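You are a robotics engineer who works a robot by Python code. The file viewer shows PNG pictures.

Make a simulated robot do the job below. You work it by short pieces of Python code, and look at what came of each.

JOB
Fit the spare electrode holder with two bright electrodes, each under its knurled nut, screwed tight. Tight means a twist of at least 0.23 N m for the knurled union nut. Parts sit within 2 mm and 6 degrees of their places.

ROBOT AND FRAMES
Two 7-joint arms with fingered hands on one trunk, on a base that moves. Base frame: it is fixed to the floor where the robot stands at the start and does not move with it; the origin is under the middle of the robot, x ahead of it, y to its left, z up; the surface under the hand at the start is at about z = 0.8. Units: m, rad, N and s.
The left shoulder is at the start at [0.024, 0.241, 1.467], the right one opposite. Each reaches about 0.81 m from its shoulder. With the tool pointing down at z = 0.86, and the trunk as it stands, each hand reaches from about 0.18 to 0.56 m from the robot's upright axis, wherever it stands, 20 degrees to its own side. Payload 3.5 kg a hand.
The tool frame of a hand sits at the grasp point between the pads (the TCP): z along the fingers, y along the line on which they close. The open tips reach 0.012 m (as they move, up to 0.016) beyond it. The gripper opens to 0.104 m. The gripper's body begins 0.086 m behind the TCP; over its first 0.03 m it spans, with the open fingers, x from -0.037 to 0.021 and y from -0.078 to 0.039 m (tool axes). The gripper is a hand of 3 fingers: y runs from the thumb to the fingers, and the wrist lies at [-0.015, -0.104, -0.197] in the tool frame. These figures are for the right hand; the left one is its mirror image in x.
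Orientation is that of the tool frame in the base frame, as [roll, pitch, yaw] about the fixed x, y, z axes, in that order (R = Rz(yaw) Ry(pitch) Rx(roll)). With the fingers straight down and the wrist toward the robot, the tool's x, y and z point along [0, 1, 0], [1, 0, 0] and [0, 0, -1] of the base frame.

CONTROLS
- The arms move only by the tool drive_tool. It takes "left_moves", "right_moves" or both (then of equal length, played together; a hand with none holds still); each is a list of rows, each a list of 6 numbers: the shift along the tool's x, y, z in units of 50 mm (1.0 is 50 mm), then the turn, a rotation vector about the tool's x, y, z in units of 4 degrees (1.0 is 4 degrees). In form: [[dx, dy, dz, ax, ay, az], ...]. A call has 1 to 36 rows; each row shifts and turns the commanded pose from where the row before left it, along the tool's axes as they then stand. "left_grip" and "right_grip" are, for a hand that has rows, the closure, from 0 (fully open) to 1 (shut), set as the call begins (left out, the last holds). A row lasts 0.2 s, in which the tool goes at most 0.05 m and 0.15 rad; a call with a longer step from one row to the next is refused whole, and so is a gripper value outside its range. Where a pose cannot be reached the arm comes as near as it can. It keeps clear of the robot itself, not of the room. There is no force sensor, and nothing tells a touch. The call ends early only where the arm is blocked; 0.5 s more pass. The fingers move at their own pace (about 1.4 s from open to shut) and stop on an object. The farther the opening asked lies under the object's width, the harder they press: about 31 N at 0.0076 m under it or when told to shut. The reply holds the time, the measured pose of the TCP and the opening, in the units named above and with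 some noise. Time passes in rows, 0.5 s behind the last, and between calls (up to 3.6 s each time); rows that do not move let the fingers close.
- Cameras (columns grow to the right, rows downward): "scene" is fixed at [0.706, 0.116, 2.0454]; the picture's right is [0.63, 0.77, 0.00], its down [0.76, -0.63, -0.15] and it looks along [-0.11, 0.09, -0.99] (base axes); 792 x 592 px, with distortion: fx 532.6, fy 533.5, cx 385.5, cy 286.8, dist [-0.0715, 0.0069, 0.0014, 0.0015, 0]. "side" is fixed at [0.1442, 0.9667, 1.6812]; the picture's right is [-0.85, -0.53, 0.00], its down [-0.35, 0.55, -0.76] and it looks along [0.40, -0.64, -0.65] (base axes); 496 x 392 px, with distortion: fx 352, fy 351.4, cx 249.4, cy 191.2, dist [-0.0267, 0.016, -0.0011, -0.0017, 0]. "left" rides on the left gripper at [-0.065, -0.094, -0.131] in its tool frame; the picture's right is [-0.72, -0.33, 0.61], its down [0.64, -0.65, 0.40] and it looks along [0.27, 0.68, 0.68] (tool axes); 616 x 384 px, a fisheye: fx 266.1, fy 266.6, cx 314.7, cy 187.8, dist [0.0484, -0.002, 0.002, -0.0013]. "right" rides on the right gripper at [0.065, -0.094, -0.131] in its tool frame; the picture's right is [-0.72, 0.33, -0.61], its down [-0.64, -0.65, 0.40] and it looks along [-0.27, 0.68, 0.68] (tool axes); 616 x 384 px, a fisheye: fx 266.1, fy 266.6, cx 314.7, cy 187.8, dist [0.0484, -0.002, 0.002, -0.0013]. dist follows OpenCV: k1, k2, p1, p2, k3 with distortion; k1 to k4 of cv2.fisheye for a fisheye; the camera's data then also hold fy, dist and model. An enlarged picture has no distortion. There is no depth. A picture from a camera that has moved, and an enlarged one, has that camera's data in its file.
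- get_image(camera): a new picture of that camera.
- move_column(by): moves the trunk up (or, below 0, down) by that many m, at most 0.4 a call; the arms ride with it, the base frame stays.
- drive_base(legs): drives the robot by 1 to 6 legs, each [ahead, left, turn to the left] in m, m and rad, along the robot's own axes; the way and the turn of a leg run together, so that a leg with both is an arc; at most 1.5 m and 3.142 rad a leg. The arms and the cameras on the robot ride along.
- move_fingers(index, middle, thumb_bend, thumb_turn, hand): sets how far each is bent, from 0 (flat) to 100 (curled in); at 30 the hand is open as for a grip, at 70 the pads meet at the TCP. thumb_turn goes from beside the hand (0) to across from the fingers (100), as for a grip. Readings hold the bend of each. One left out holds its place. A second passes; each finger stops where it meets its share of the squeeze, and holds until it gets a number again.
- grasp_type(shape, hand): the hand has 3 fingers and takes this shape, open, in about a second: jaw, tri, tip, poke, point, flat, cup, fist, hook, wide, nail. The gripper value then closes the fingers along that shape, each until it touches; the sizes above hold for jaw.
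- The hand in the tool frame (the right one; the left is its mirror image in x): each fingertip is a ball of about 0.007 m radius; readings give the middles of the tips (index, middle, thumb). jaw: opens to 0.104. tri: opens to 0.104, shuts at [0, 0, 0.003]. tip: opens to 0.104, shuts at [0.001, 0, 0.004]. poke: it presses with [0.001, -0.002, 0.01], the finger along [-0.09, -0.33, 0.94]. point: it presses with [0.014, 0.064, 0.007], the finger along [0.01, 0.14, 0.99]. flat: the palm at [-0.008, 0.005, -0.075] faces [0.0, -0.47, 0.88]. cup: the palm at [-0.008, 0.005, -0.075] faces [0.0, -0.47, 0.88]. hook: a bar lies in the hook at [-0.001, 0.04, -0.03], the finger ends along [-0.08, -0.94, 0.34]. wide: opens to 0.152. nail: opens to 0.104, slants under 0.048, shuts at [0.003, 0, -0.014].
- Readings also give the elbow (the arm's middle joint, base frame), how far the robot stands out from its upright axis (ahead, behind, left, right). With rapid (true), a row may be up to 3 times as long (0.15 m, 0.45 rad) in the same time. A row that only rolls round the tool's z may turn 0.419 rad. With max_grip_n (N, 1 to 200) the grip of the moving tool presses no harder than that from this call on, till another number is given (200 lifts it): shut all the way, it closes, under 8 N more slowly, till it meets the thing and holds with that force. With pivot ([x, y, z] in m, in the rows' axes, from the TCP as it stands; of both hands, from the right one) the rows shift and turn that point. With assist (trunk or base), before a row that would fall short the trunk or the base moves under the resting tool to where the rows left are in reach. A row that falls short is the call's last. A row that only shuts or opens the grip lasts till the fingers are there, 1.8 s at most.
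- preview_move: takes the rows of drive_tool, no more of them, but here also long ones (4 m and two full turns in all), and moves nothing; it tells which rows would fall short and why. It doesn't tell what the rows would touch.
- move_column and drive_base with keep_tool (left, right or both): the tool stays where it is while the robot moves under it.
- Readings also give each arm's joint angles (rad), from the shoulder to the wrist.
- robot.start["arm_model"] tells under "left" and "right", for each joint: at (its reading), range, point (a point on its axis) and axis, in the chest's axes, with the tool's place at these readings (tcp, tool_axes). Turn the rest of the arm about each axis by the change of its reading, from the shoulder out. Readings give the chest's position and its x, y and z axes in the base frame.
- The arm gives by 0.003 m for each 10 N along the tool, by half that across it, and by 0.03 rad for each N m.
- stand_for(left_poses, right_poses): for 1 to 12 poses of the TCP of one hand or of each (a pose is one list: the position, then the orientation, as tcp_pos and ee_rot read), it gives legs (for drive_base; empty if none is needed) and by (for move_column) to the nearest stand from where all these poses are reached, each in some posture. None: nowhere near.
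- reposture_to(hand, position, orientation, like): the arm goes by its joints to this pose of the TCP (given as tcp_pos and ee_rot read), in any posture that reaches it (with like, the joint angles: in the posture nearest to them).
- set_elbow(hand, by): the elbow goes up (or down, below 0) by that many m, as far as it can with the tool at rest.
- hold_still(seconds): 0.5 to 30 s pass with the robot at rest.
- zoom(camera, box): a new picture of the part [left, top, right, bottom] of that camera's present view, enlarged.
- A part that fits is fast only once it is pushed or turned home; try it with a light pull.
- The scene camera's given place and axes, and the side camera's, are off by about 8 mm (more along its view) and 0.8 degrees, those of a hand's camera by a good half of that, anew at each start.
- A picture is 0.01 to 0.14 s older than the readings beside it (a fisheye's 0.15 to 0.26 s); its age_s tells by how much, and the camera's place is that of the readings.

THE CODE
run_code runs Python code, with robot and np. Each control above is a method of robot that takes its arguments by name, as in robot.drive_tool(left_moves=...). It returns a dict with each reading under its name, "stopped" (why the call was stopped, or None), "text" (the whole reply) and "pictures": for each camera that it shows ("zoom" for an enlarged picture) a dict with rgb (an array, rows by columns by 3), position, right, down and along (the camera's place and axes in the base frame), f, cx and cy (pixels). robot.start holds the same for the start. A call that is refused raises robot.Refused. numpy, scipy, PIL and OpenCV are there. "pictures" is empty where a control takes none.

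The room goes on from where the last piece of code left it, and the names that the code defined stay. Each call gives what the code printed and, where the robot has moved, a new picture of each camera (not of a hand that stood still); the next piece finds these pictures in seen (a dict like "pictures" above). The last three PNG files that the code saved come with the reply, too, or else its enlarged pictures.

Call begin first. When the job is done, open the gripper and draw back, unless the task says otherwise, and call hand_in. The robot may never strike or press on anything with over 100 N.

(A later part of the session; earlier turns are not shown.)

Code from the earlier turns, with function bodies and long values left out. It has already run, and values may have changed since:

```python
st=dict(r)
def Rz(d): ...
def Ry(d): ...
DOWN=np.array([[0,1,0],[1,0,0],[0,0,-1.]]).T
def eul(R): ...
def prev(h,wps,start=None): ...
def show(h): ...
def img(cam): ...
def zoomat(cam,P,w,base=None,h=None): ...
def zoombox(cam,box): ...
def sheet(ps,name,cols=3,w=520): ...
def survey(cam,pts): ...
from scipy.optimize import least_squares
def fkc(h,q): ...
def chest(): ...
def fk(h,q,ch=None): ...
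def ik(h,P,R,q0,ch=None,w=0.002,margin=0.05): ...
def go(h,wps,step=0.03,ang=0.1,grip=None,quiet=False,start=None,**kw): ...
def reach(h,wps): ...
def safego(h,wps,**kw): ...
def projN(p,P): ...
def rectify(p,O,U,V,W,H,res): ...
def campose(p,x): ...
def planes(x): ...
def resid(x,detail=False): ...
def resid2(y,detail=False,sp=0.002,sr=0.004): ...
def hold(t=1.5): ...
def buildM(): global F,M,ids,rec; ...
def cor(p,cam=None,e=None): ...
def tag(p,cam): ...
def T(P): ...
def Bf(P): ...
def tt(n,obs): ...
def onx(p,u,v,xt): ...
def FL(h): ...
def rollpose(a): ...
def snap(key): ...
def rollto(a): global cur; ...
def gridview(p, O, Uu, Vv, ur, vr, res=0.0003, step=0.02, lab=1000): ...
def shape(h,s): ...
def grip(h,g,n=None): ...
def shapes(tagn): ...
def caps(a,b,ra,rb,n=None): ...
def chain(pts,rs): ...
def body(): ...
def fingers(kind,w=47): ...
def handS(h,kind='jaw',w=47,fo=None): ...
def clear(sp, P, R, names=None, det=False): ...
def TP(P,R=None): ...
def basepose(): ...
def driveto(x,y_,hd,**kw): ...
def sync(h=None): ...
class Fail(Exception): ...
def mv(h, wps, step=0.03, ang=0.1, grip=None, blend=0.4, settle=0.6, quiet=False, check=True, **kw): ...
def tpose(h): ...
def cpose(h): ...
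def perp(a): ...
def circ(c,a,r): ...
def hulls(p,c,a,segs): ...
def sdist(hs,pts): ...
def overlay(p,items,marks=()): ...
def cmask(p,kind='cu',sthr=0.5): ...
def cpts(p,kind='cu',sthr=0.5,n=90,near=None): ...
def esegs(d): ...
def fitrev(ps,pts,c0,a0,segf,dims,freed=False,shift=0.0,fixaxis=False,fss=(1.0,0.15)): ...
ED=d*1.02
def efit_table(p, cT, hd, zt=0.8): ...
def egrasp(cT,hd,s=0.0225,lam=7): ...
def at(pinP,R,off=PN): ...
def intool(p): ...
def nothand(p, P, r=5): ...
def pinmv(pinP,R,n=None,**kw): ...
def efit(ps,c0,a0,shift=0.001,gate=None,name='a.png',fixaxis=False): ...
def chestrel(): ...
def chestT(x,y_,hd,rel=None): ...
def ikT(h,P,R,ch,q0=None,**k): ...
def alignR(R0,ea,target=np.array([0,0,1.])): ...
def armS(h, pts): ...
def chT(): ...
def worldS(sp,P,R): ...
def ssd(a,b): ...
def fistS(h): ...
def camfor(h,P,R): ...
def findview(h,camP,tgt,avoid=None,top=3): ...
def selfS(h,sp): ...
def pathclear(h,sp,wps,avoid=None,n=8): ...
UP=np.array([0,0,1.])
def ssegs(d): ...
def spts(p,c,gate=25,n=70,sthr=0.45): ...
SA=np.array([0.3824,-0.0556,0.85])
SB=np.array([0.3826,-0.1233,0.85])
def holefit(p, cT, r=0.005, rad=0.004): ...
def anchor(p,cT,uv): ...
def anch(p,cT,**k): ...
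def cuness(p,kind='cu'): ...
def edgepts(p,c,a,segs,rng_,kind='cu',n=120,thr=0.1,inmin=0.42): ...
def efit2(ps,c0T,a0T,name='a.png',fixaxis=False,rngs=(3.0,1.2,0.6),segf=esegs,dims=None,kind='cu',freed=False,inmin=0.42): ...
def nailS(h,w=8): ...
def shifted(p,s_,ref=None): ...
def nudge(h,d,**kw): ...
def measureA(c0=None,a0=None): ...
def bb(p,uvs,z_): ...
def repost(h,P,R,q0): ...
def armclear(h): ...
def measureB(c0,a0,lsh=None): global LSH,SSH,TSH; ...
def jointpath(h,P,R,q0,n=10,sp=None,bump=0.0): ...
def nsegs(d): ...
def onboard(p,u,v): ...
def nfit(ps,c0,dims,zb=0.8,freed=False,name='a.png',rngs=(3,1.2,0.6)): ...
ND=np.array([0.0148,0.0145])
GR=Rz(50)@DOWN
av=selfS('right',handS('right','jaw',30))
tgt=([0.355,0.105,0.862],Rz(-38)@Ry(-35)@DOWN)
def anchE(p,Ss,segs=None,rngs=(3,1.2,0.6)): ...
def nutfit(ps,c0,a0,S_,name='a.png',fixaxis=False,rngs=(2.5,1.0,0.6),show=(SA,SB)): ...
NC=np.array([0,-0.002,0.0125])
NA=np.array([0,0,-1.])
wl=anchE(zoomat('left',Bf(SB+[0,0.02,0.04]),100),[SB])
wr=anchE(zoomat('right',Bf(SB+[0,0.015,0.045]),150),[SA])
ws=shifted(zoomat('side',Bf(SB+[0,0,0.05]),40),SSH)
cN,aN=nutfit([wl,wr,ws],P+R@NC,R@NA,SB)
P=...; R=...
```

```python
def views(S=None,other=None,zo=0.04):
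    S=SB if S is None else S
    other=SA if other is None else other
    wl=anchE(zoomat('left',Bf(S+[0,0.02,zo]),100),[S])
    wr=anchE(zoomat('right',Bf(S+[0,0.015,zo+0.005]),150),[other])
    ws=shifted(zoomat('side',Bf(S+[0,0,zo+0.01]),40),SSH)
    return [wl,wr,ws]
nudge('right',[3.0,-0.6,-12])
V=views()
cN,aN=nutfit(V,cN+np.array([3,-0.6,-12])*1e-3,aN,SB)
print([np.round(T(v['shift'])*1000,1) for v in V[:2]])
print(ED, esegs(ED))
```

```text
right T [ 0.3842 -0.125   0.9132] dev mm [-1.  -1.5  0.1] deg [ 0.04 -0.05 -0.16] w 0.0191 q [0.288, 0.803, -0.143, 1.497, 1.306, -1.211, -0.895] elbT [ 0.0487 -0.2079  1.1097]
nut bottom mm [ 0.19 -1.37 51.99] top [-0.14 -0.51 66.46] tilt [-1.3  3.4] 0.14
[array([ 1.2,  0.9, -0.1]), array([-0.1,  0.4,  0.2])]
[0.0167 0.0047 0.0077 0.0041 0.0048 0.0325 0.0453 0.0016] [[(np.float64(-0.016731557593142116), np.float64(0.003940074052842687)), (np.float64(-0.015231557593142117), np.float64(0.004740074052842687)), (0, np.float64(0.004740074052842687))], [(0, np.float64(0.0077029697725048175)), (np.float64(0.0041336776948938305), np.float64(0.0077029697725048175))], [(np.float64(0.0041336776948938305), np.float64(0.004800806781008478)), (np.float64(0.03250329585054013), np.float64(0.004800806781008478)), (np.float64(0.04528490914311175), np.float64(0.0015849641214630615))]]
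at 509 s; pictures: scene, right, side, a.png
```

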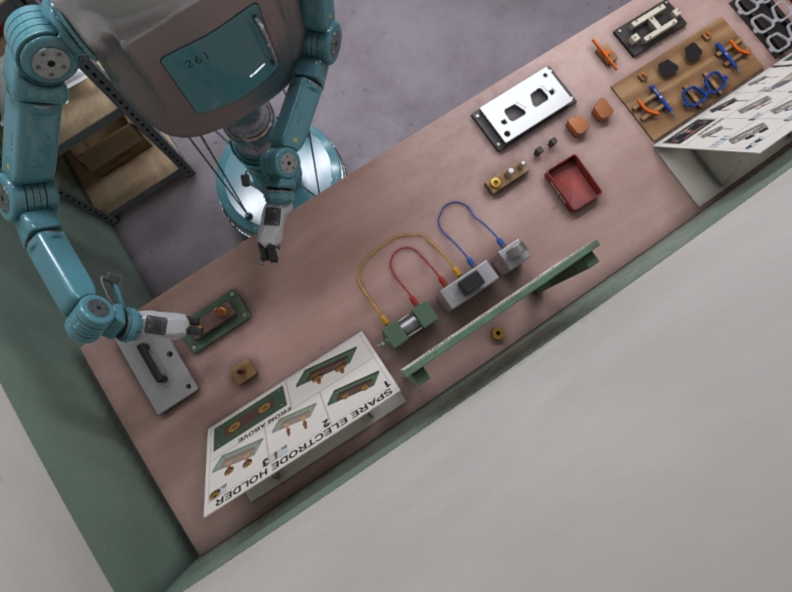

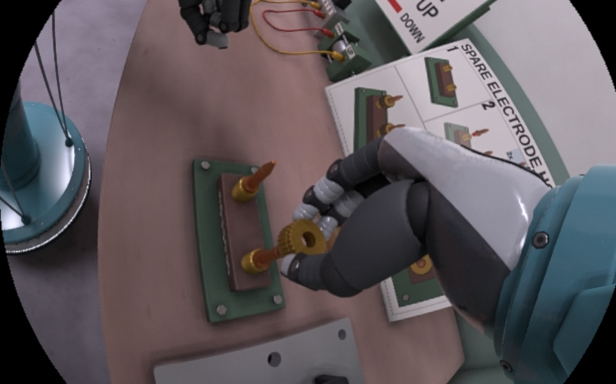

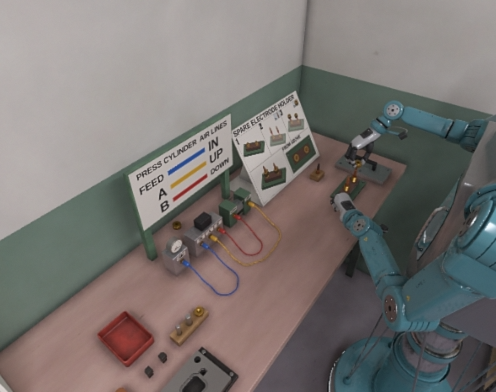

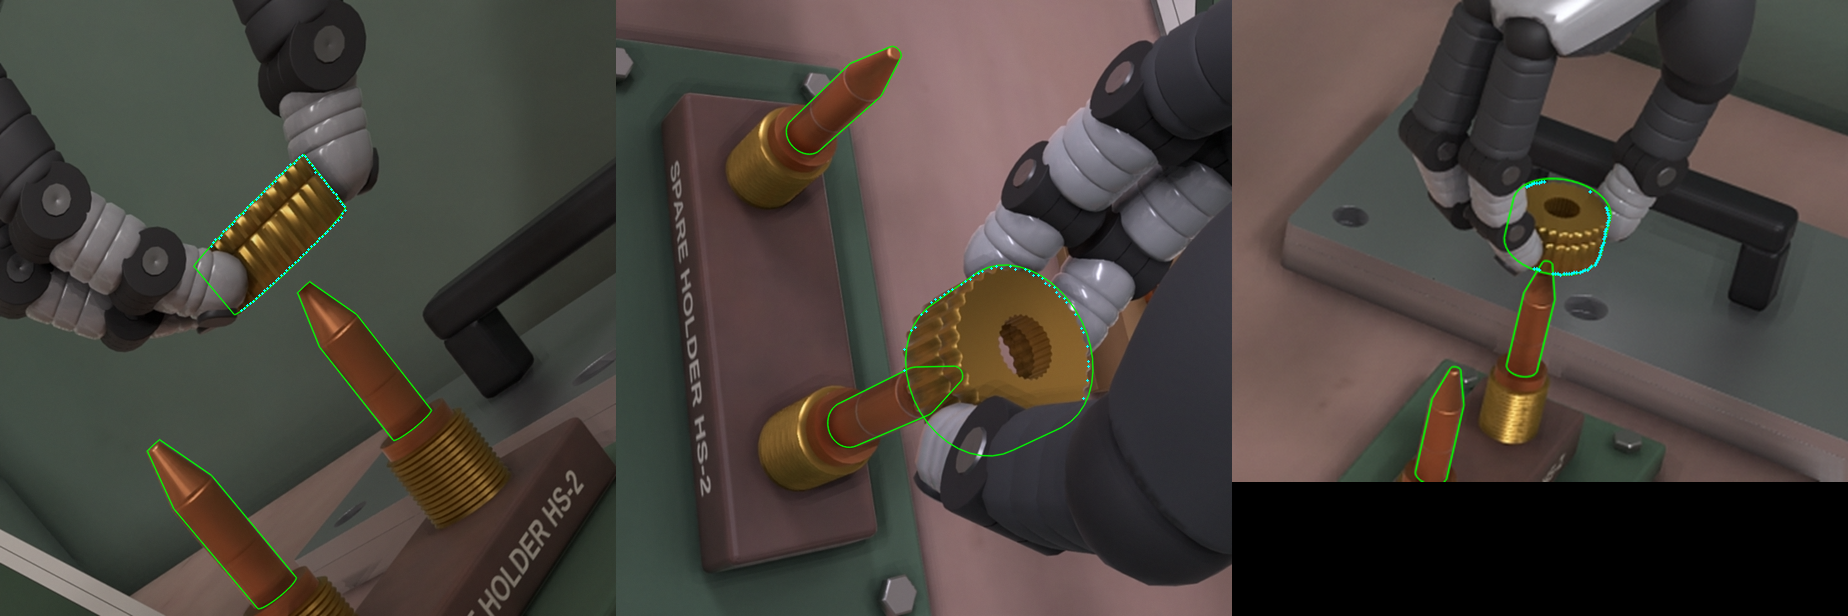

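```python
hold(1.0)
V=views()
cN,aN=nutfit(V,cN,aN,SB,name=None)
cN,aN=nutfit(V[:2],cN,aN,SB,name=None)
print(st['right_fingertips'],st['right_bend'],tpose('right')[0])
z=zoomat('left',Bf(cN+[0,0,0.005]),60)
from PIL import Image
Image.fromarray(z['rgb']).save('b.png')
```

```text
nut bottom mm [ 0.26 -1.45 52.11] top [-0.06 -0.59 66.58] tilt [-1.26  3.41] 0.14
nut bottom mm [ 0.27 -1.52 52.12] top [-0.05 -0.64 66.59] tilt [-1.25  3.46] 0.12
[[0.009, 0.0159, 0.0033], [-0.0094, 0.0139, 0.003], [0.0002, -0.02, 0.0034]] [64.0, 65.0, 61.0, 100.0] [ 0.3843 -0.1251  0.9133]
at 510 s; pictures: scene, side, b.png
```

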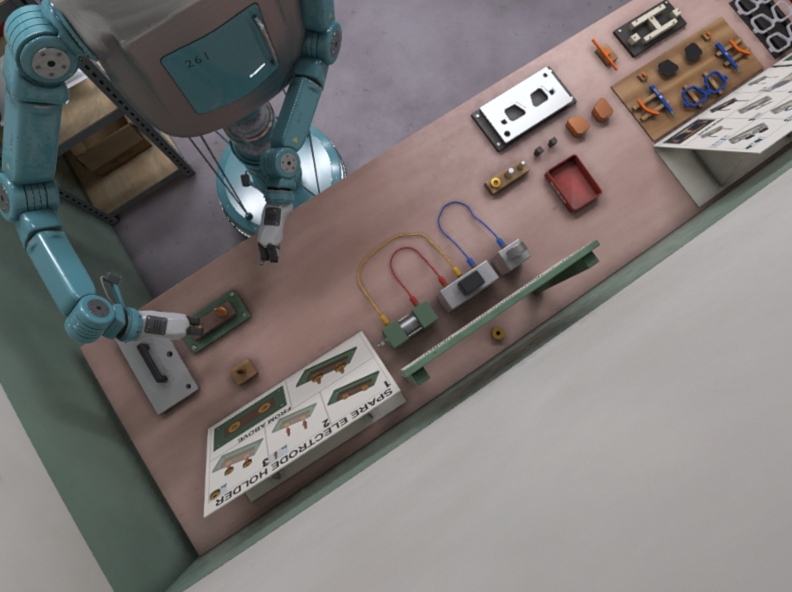

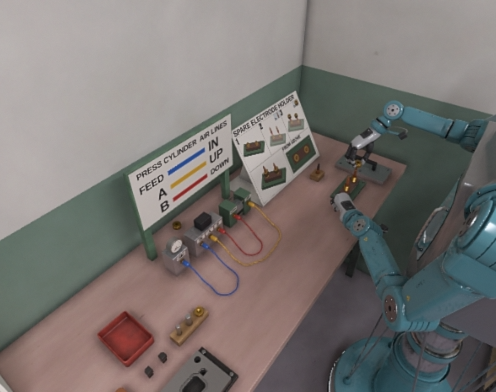

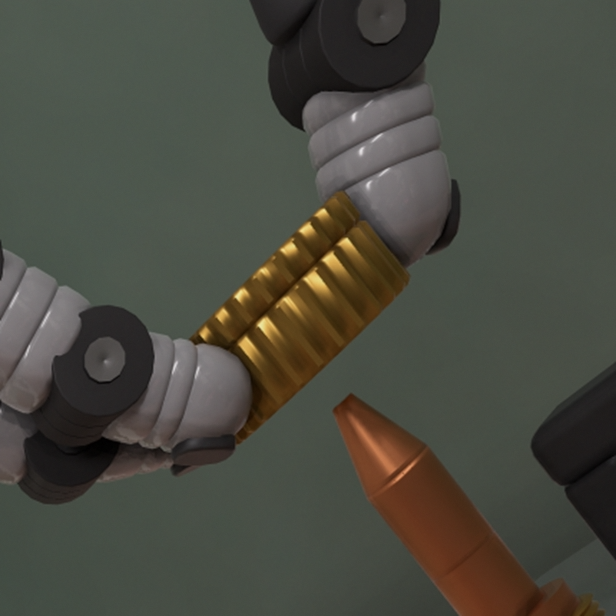

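```python
ND0=ND.copy()
for hh in (14.5,15,15.5,16):
    ND=np.array([ND0[0],hh*1e-3]); print(hh,end=' ')
    c_,a_=nutfit(V,cN,UP,SB,name=None)
ND=ND0
print(T(V[0]['position']),T(V[1]['position']))
```

```text
14.5 nut bottom mm [ 0.14 -0.97 51.34] top [ 0.17 -0.92 65.84] tilt [0.14 0.18] 0.11
15 nut bottom mm [-0.21 -0.65 51.22] top [ 0.47 -1.41 66.19] tilt [ 2.56 -2.91] 0.13
15.5 nut bottom mm [-0.16 -0.74 50.97] top [ 0.44 -1.31 66.45] tilt [ 2.22 -2.09] 0.17
16 nut bottom mm [-0.09 -0.87 50.71] top [ 0.42 -1.26 66.7 ] tilt [ 1.83 -1.4 ] 0.24
[0.1997 0.1478 0.9131] [ 0.2727 -0.1542  1.0475]
at 510 s; pictures: none, as the robot has not moved
```

```python
nudge('right',[0,0.9,-14])
nudge('right',[0,0,-12])
V=views(zo=0.025)
cN,aN=nutfit(V,SB+[0,0,0.0255],UP,SB)
```

```text
right T [ 0.3841 -0.1232  0.8981] dev mm [-1.  -0.6 -1. ] deg [ 0.05 -0.13 -0.11] w 0.0191 q [0.283, 0.784, -0.154, 1.464, 1.299, -1.187, -0.927] elbT [ 0.0504 -0.203   1.1089]
right T [ 0.3861 -0.1221  0.8866] dev mm [ 1.   0.6 -0.5] deg [ 0.05 -0.13 -0.11] w 0.0191 q [0.286, 0.764, -0.164, 1.428, 1.293, -1.168, -0.955] elbT [ 0.0464 -0.1981  1.1014]
nut bottom mm [ 0.6   0.76 24.31] top [ 0.82  0.61 38.81] tilt [ 0.87 -0.59] 0.2
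at 514 s; pictures: scene, right, side, a.png
```

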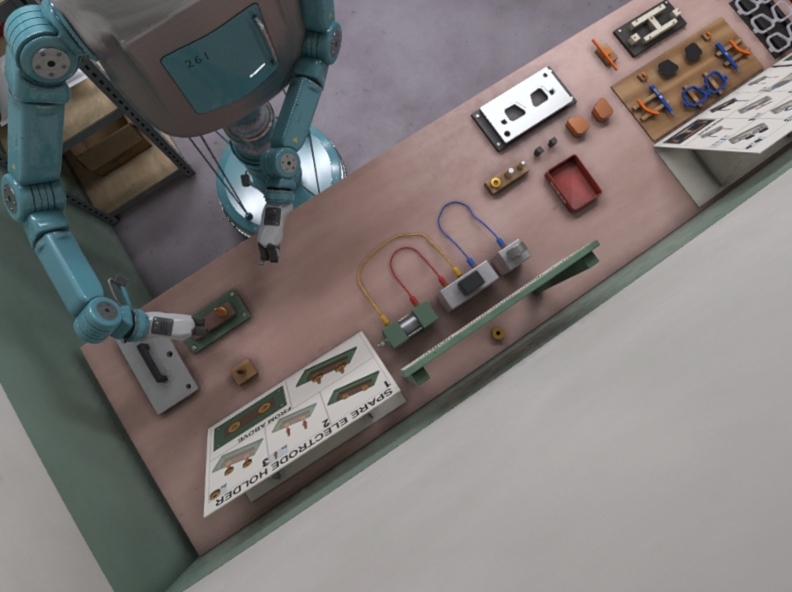

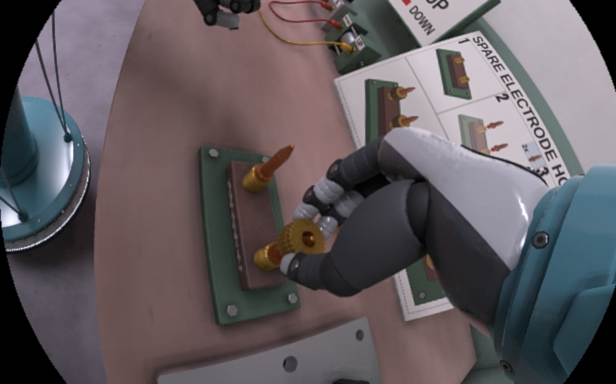

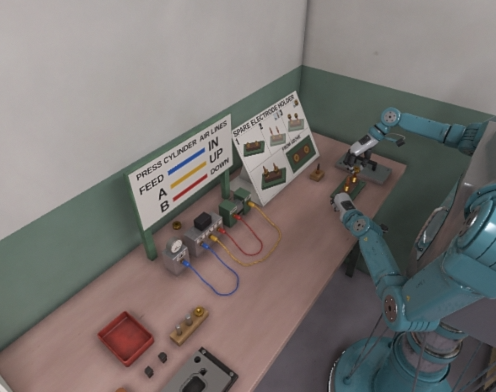

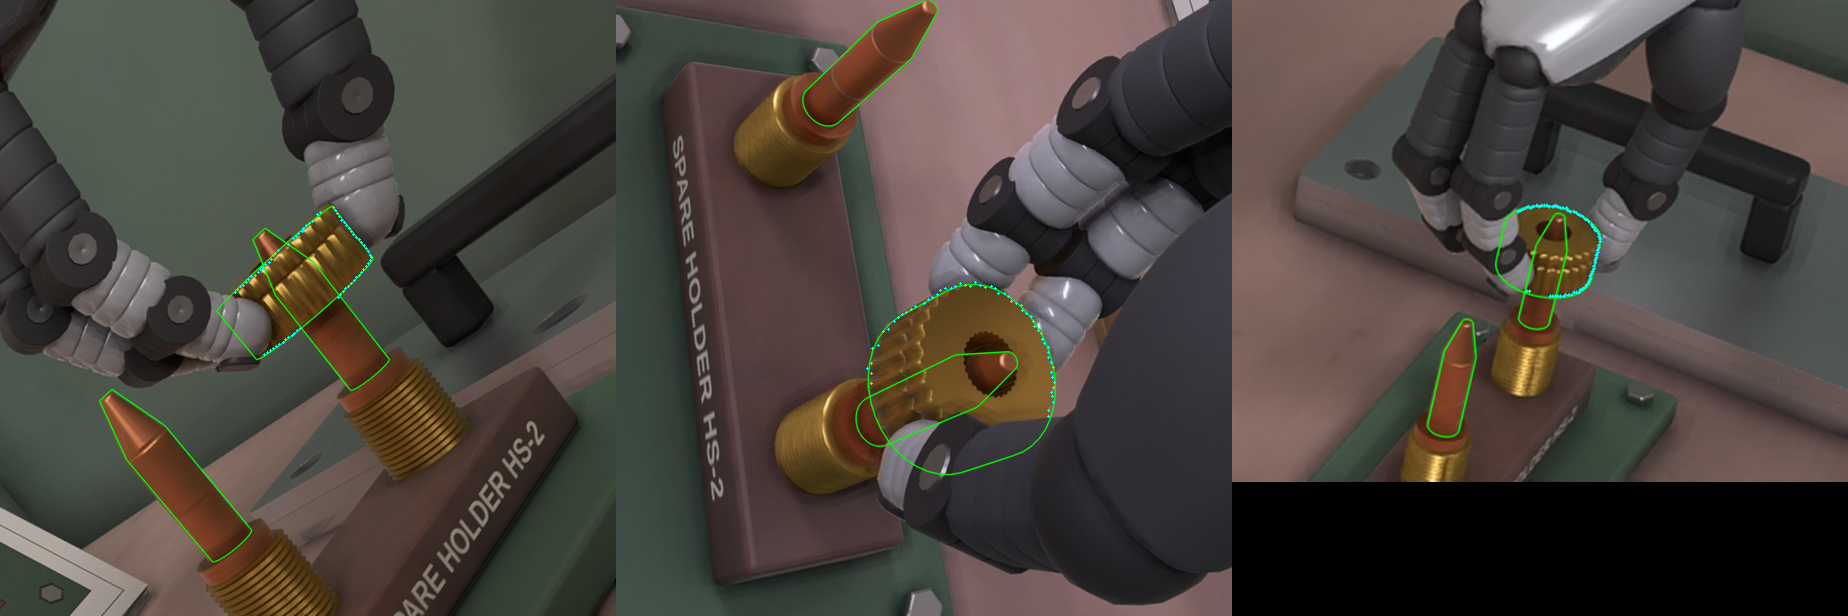

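```python
nudge('right',[-0.5,-0.5,-10],step=0.002)
nudge('right',[0,0,-10],step=0.002)
V=views(zo=0.012)
cN,aN=nutfit(V,SB+[0,0,0.005],UP,SB)
print(st['right_fingertips'])
```

```text
right T [ 0.3857 -0.1226  0.8773] dev mm [1.  0.6 0.2] deg [ 0.09 -0.17 -0.16] w 0.0191 q [0.286, 0.754, -0.169, 1.4, 1.293, -1.154, -0.981] elbT [ 0.0502 -0.1941  1.0963]
right T [ 0.3853 -0.1234  0.8661] dev mm [ 0.7 -0.3 -1. ] deg [ 0.04 -0.05 -0.22] w 0.0189 q [0.29, 0.738, -0.176, 1.367, 1.292, -1.14, -1.009] elbT [ 0.0529 -0.1924  1.0956]
nut bottom mm [ 0.77 -0.3   4.74] top [ 1.01 -0.21 19.23] tilt [0.97 0.37] 0.18
[[0.009, 0.0159, 0.0033], [-0.0094, 0.0139, 0.003], [0.001, -0.02, 0.0033]]
at 518 s; pictures: scene, right, side, a.png
```

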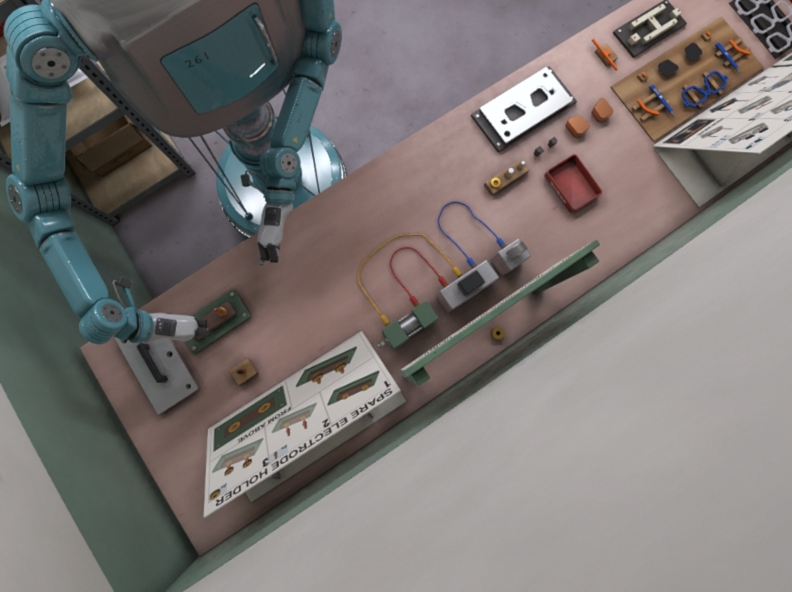

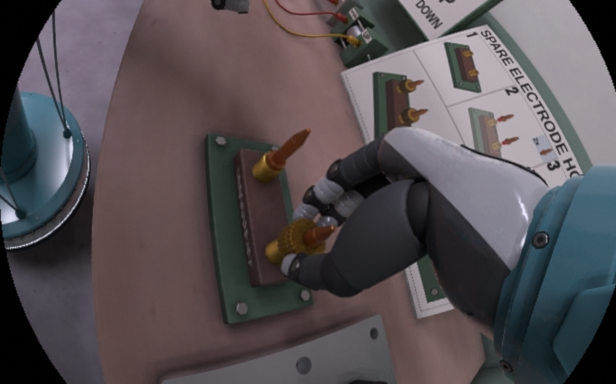

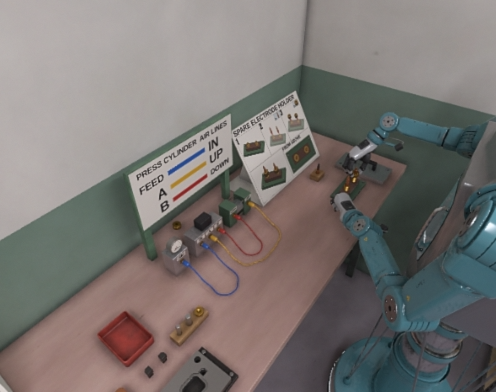

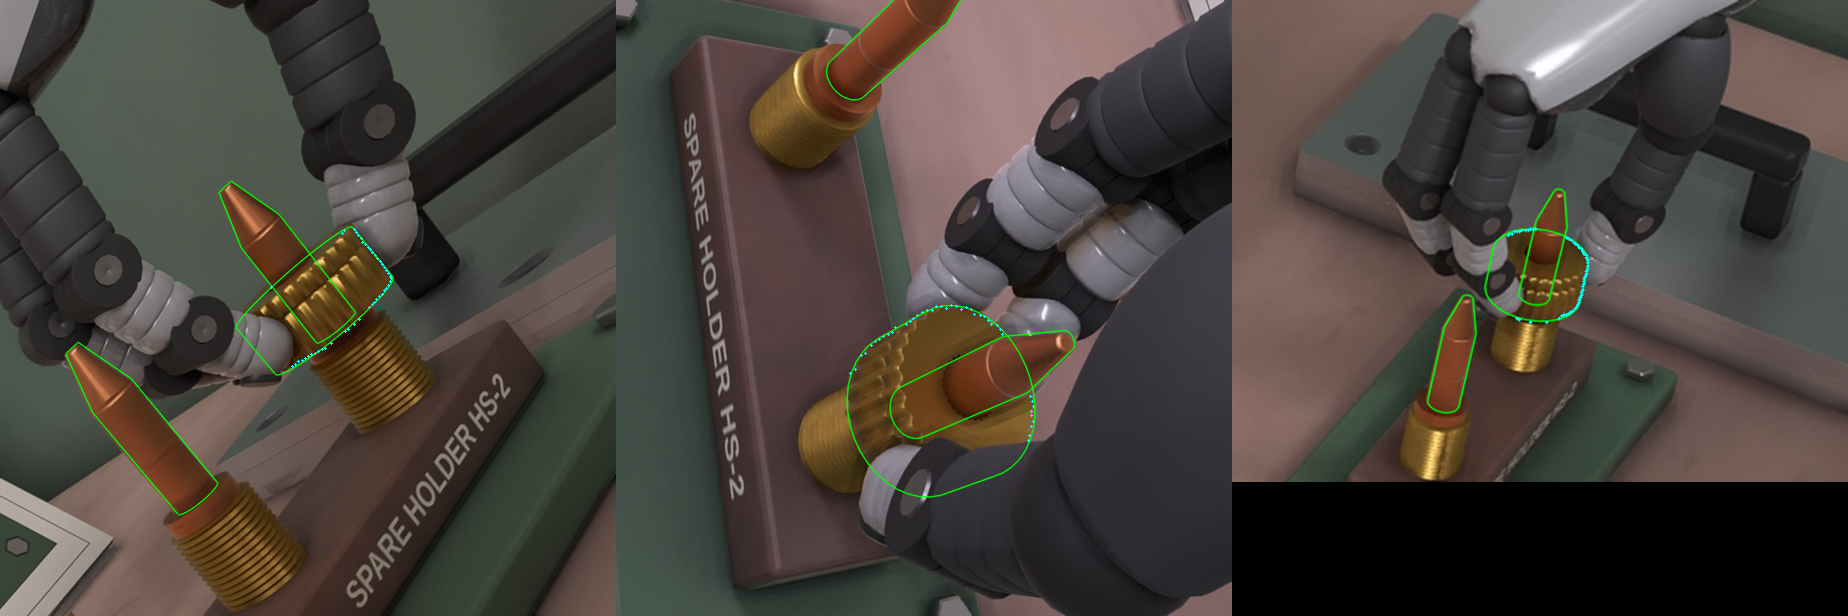

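```python
nudge('right',[-0.5,0,-3],step=0.0015)
for k in range(3):
    nudge('right',[0,0,-2],step=0.001)
    V=views(zo=0.008)
    cN,aN=nutfit(V,np.r_[SB[:2],tpose('right')[0][2]-0.0115],UP,SB)
    print(cpose('right')[0],st['right_fingertips'])
    if tpose('right')[0][2]-cpose('right')[0][2]>0.001 or cN[2]-(cpose('right')[0][2]-0.0115)>0.0015: break
```

```text
right T [ 0.386  -0.1237  0.8641] dev mm [ 1.9 -0.5 -0. ] deg [ 0.04 -0.05 -0.22] w 0.019 q [0.286, 0.735, -0.176, 1.363, 1.29, -1.134, -1.012] elbT [ 0.0514 -0.1905  1.0963]
right T [ 0.3846 -0.1251  0.8614] dev mm [ 0.4 -1.9 -0.7] deg [ 0.04 -0.05 -0.22] w 0.0189 q [0.286, 0.733, -0.176, 1.354, 1.292, -1.131, -1.023] elbT [ 0.0533 -0.1896  1.0902]
nut bottom mm [ 0.21 -0.3  -0.82] top [ 0.59  0.02 13.68] tilt [1.52 1.27] 0.19
[ 0.3841 -0.1232  0.8621] [[0.009, 0.0159, 0.0033], [-0.0095, 0.0142, 0.004], [0.0008, -0.0201, 0.0027]]
right T [ 0.3848 -0.1251  0.8609] dev mm [ 0.6 -1.9  0.8] deg [-0.03 -0.14 -0.22] w 0.0189 q [0.29, 0.731, -0.178, 1.349, 1.292, -1.131, -1.025] elbT [ 0.0511 -0.191   1.0947]
nut bottom mm [ 0.2  -0.3  -0.82] top [ 0.64  0.06 13.67] tilt [1.72 1.45] 0.18
[ 0.3841 -0.1232  0.8601] [[0.009, 0.0159, 0.0033], [-0.0095, 0.0139, 0.0029], [0.0008, -0.0201, 0.0027]]
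right T [ 0.3849 -0.1245  0.8596] dev mm [ 0.8 -1.3  1.5] deg [ 0.06 -0.21 -0.22] w 0.0191 q [0.29, 0.73, -0.18, 1.346, 1.292, -1.129, -1.028] elbT [ 0.0511 -0.1891  1.0949]
nut bottom mm [ 0.21 -0.31 -0.87] top [ 0.68 -0.08 13.62] tilt [1.86 0.89] 0.17
[ 0.3841 -0.1232  0.8581] [[0.009, 0.0159, 0.0033], [-0.0095, 0.0139, 0.0029], [0.0008, -0.0201, 0.0027]]
at 524 s; pictures: scene, right, side, a.png
```

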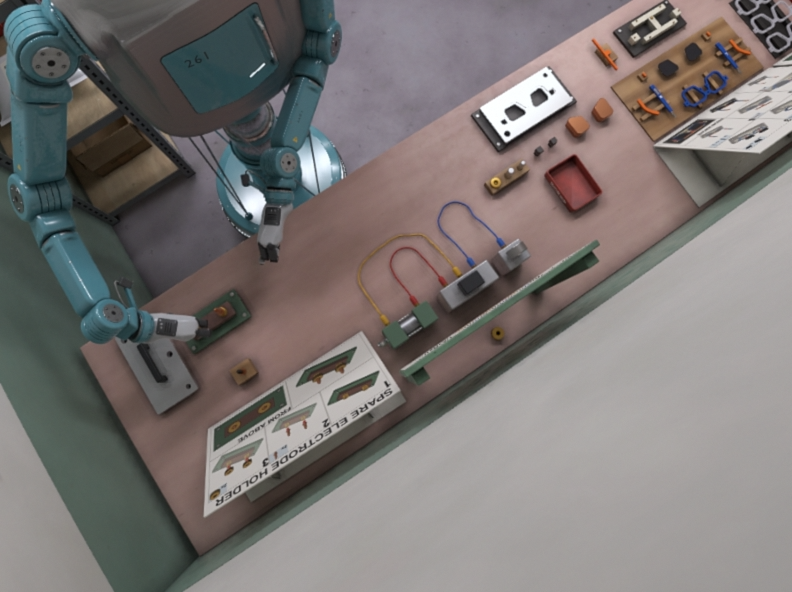

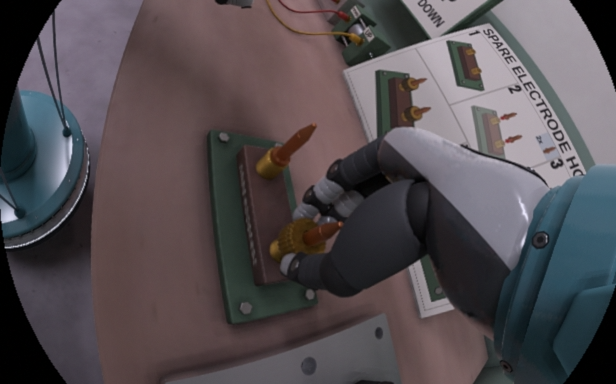

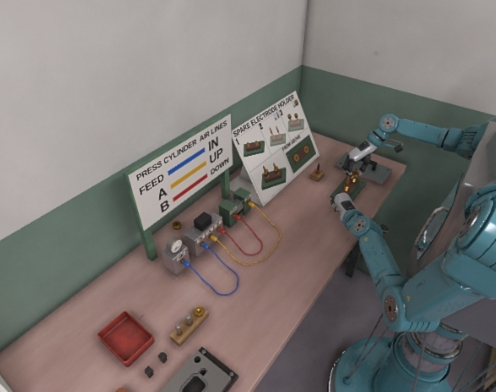

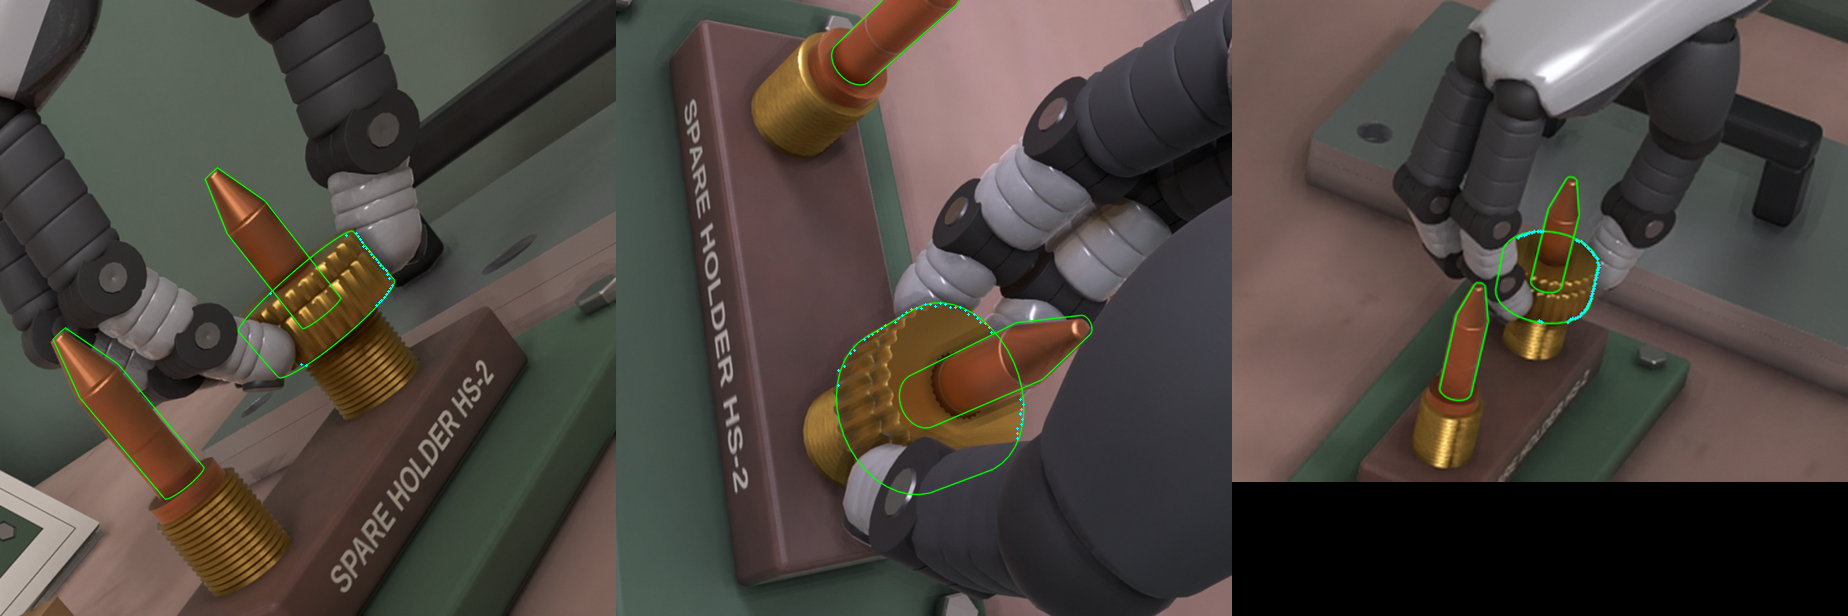

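```python
OFF=np.array([0.0018,-0.001,0])
def npose(C,psi,z,off=None):
    off=OFF if off is None else off
    R=Rz(psi)@DOWN
    P=np.r_[C[:2],z]-R@off
    return P,R
def psiof(R): return np.degrees(np.arctan2(R[1,1],R[0,1]))
def stroke(h,C,p0,p1,z0,z1,dpsi=6,**kw):
    n=int(np.ceil(abs(p1-p0)/dpsi))
    w=[npose(C,p0+(p1-p0)*k/n,z0+(z1-z0)*k/n) for k in range(1,n+1)]
    kw.setdefault('blend',0)
    mv(h,w,step=0.03,ang=0.149,**kw)
CB=np.array([0.3827,-0.1232])
print(npose(CB,50,0.859)[0],cpose('right')[0],psiof(cpose('right')[1]))
mv('right',[npose(CB,50,0.859)],blend=0,settle=0)
stroke('right',CB,50,-50,0.859,0.8587,dpsi=5)
print(psiof(tpose('right')[1]),st['right_fingertips'])
V=views(zo=0.008)
cN,aN=nutfit(V,cN,UP,SB)
```

```text
[ 0.3847 -0.1236  0.859 ] [ 0.3841 -0.1232  0.8581] 49.92993325139801
right T [ 0.3851 -0.1246  0.8595] dev mm [ 0.4 -1.   0.5] deg [ 0.21 -0.25 -0.18] w 0.019 q [0.293, 0.728, -0.18, 1.34, 1.293, -1.131, -1.03] elbT [ 0.0512 -0.1904  1.0933]
right T [ 0.3832 -0.1269  0.8593] dev mm [ 1.2 -1.8  0.6] deg [ 0.08 -0.23  0.07] w 0.0189 q [0.143, 0.197, 0.028, 1.726, -0.288, -1.386, 0.864] elbT [ 0.0264 -0.0508  1.0188]
-49.92777249528042 [[0.009, 0.0159, 0.0033], [-0.0095, 0.0139, 0.0029], [0.0004, -0.0203, 0.0036]]
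nut bottom mm [-0.09 -1.58 -2.23] top [-0.37 -1.77 12.27] tilt [-1.12 -0.75] 0.27
at 529 s; pictures: scene, right, side, a.png
```

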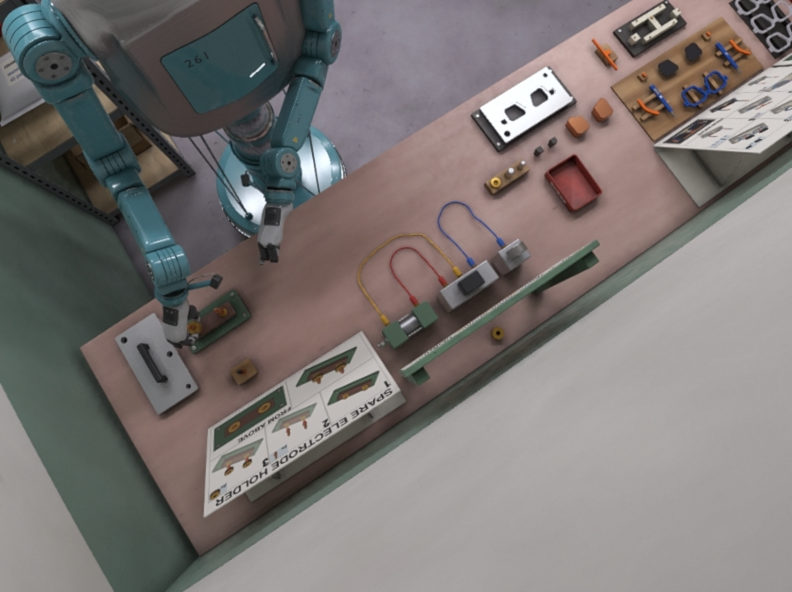

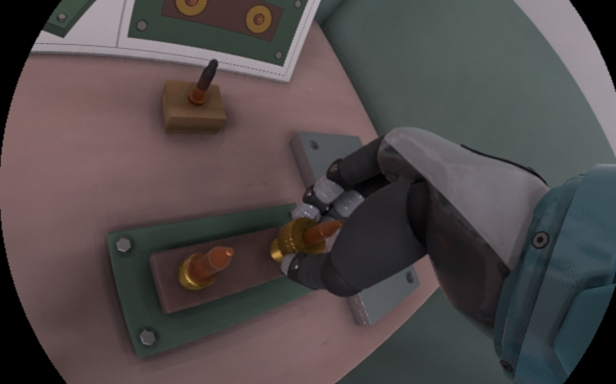

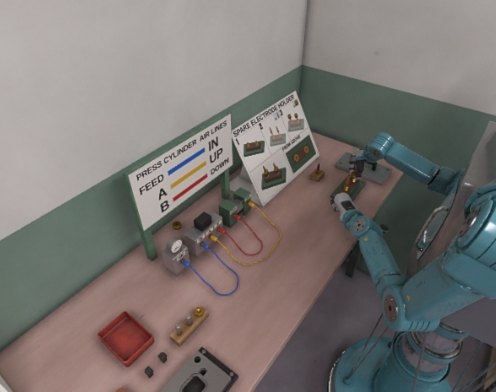

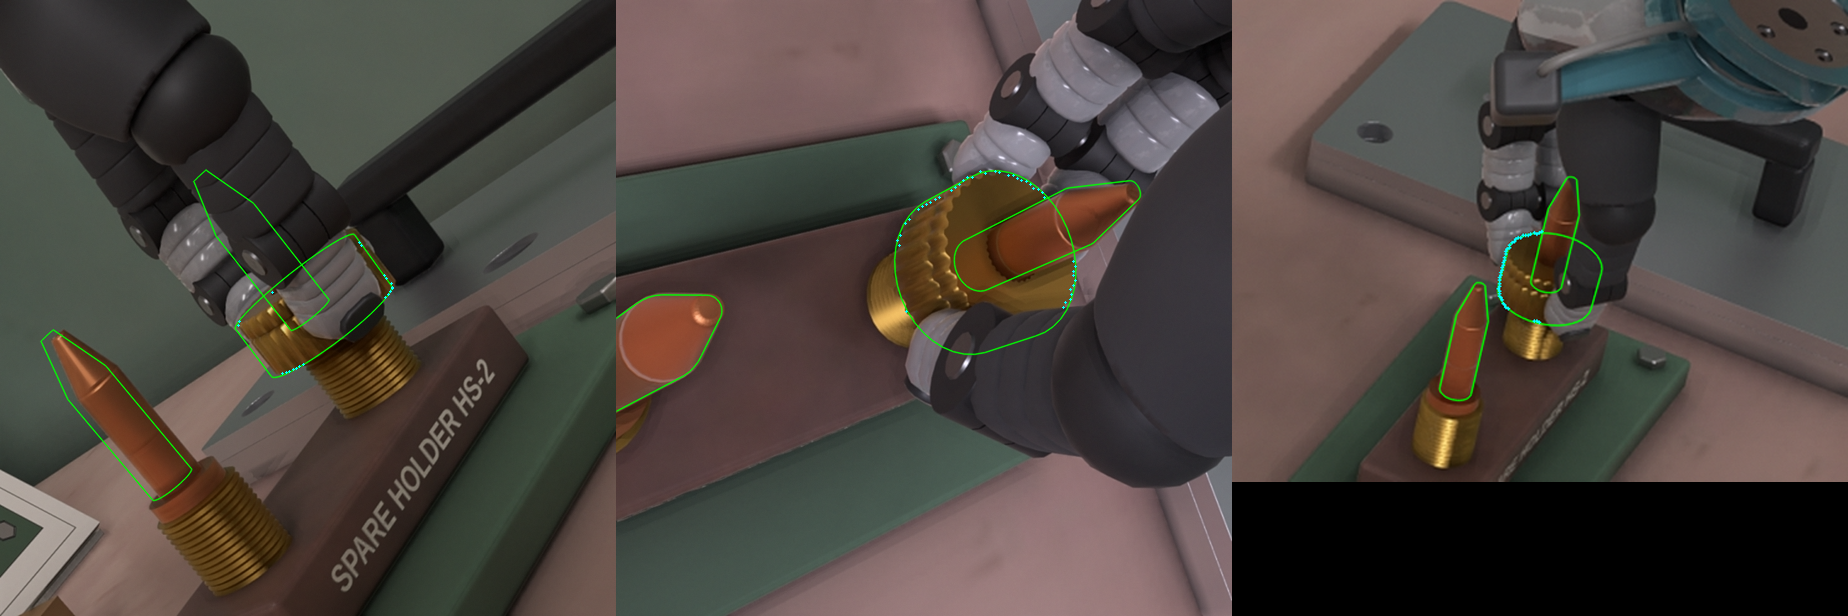

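```python
mv('right',[npose(CB,-50,0.860)],blend=0,settle=0,quiet=True)
grip('right',0.55)
print(st['right_width'],st['right_fingertips'])
stroke('right',CB,-50,55,0.860,0.860,dpsi=8)
def viewsB():
    wl=anchE(zoomat('left',Bf(SB+[0,0.02,0.012]),100),[SA,SB])
    wr=anchE(zoomat('right',Bf(SB+[0,0.015,0.015]),150),[SA])
    ws=shifted(zoomat('side',Bf(SB+[0,0,0.02]),40),SSH)
    return [wl,wr,ws]
V=viewsB()
cN,aN=nutfit(V,SB+[0,0,-0.001],UP,SB)
```

```text
0.0448 [[0.0096, 0.0299, 0.004], [-0.009, 0.0299, 0.0033], [0.0, -0.0316, 0.0025]]
right T [ 0.384  -0.1247  0.8595] dev mm [-0.7 -1.3 -0.5] deg [ 0.2  -0.07  0.04] w 0.0452 q [0.349, 0.771, -0.274, 1.288, 1.391, -1.134, -1.127] elbT [ 0.0605 -0.1965  1.1041]
nut bottom mm [-0.32 -0.36 -0.94] top [-0.23 -0.47 13.55] tilt [ 0.37 -0.44] 0.21
at 534 s; pictures: scene, right, side, a.png
```

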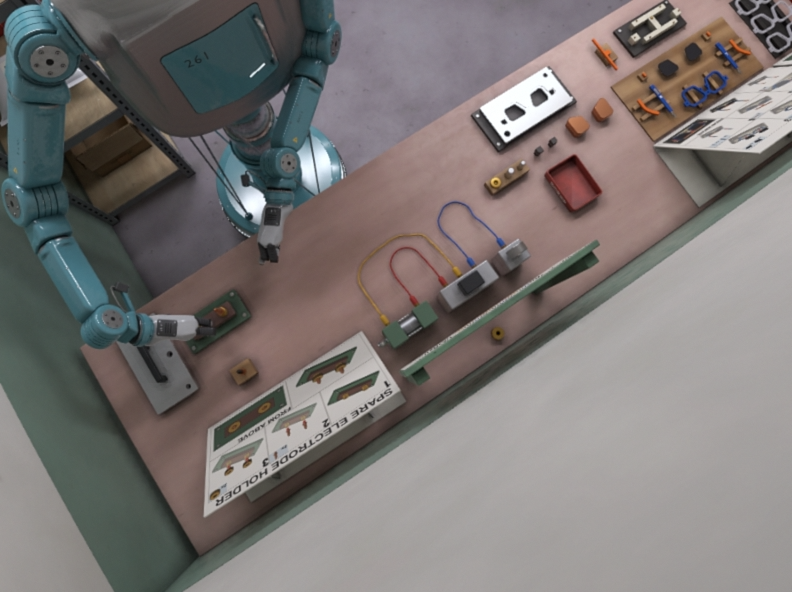

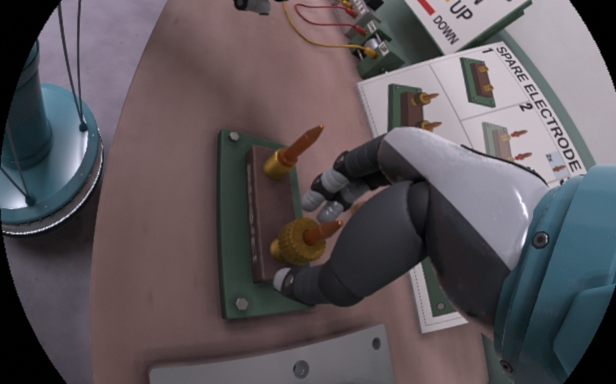

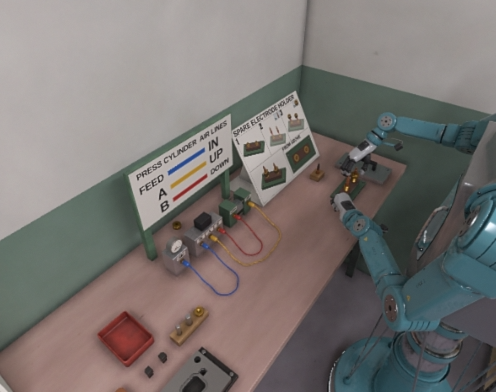

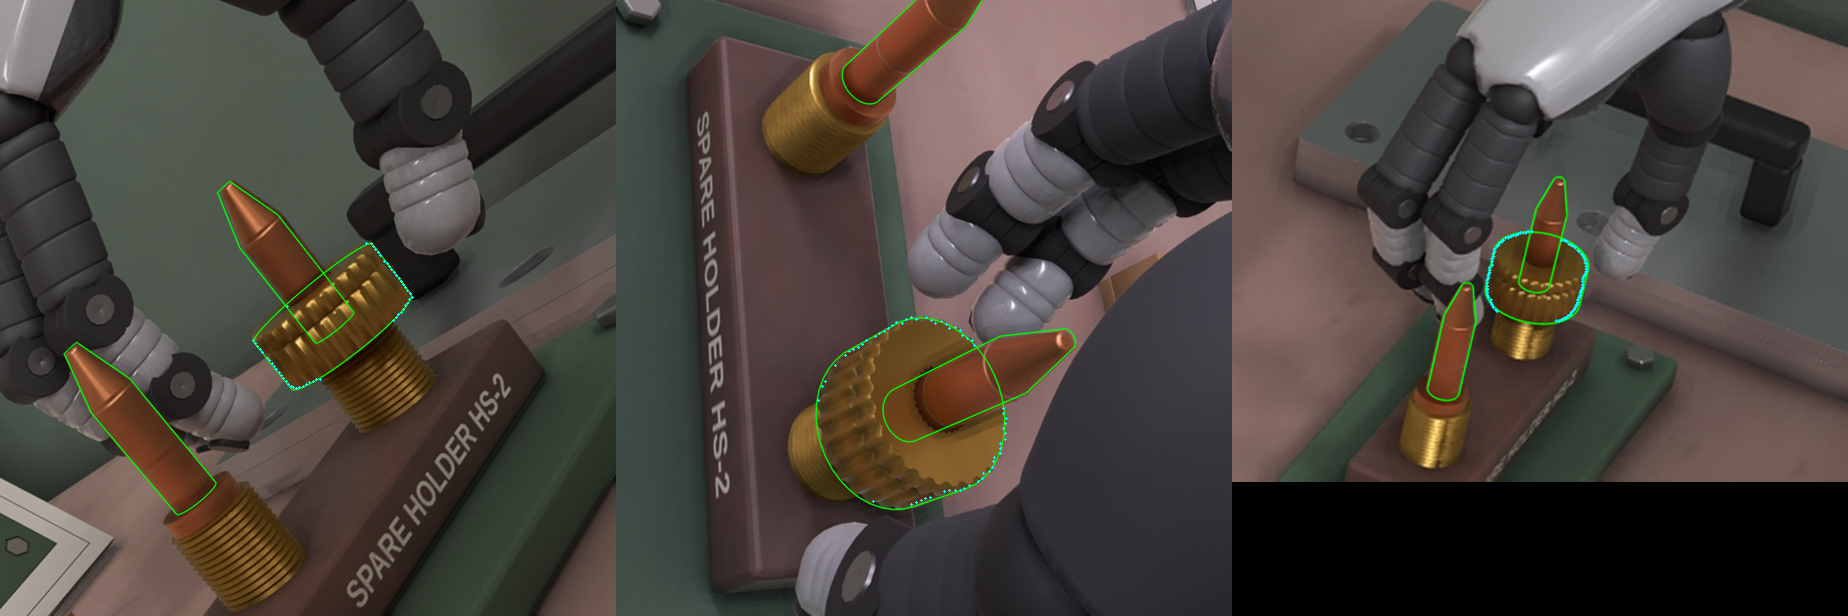

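```python
def cycle(C,zb,vw,S,n=12,p0=55,p1=-55,press=0.0015,adv=0.0004,meas=True):
    # zb: nut bottom (abs z); the hand stands open at psi=p0
    z=zb+0.0112
    mv('right',[npose(C,p0,z)],blend=0,settle=0,quiet=True)
    grip('right',1.0,n); hold(0.5)
    f0=np.array(st['right_fingertips'])
    mv('right',[npose(C,p0,z-press)],blend=0,settle=0,quiet=True)
    stroke('right',C,p0,p1,z-press,z-press-adv,dpsi=6,quiet=True)
    P,R=tpose('right'); Pc,Rc=cpose('right')
    print('end psi',round(psiof(R),2),'dev',np.round((P-Pc)*1000,1),'w',st['right_width'],'tips',np.round(np.array(st['right_fingertips'])[:,:2].ravel()*1000,1),'q',st['right_joint angles'])
    mv('right',[npose(C,p1,z-adv)],blend=0,settle=0,quiet=True)
    grip('right',0.55)
    stroke('right',C,p1,p0,z-adv,z-adv,dpsi=8,quiet=True)
    if meas:
        V=vw(); c,a=nutfit(V,np.r_[S[:2],zb-adv],UP,S)
        return c[2]
    return zb-adv
zb=cN[2]
for k in range(2): zb=cycle(CB,zb,viewsB,SB)
print(st['right_joint angles'])
```

```text
end psi -54.8 dev [ 0.  -2.3 -1.1] w 0.0196 tips [  9.2  15.6  -8.8  14.7  -0.7 -18.6] q [0.161, 0.206, -0.007, 1.703, -0.323, -1.429, 0.969]
nut bottom mm [-0.38 -0.31 -1.36] top [-0.35 -0.43 13.14] tilt [ 0.12 -0.47] 0.18
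end psi -54.86 dev [1.3 0.9 1.8] w 0.0181 tips [  9.4  14.7  -9.4  17.2  -0.2 -19.4] q [0.162, 0.223, -0.03, 1.709, -0.314, -1.442, 0.993]
nut bottom mm [-0.28 -0.14 -1.77] top [-0.33 -0.36 12.73] tilt [-0.19 -0.9 ] 0.2
[0.361, 0.819, -0.351, 1.306, 1.438, -1.086, -1.103]
at 562 s; pictures: scene, side, a.png
```

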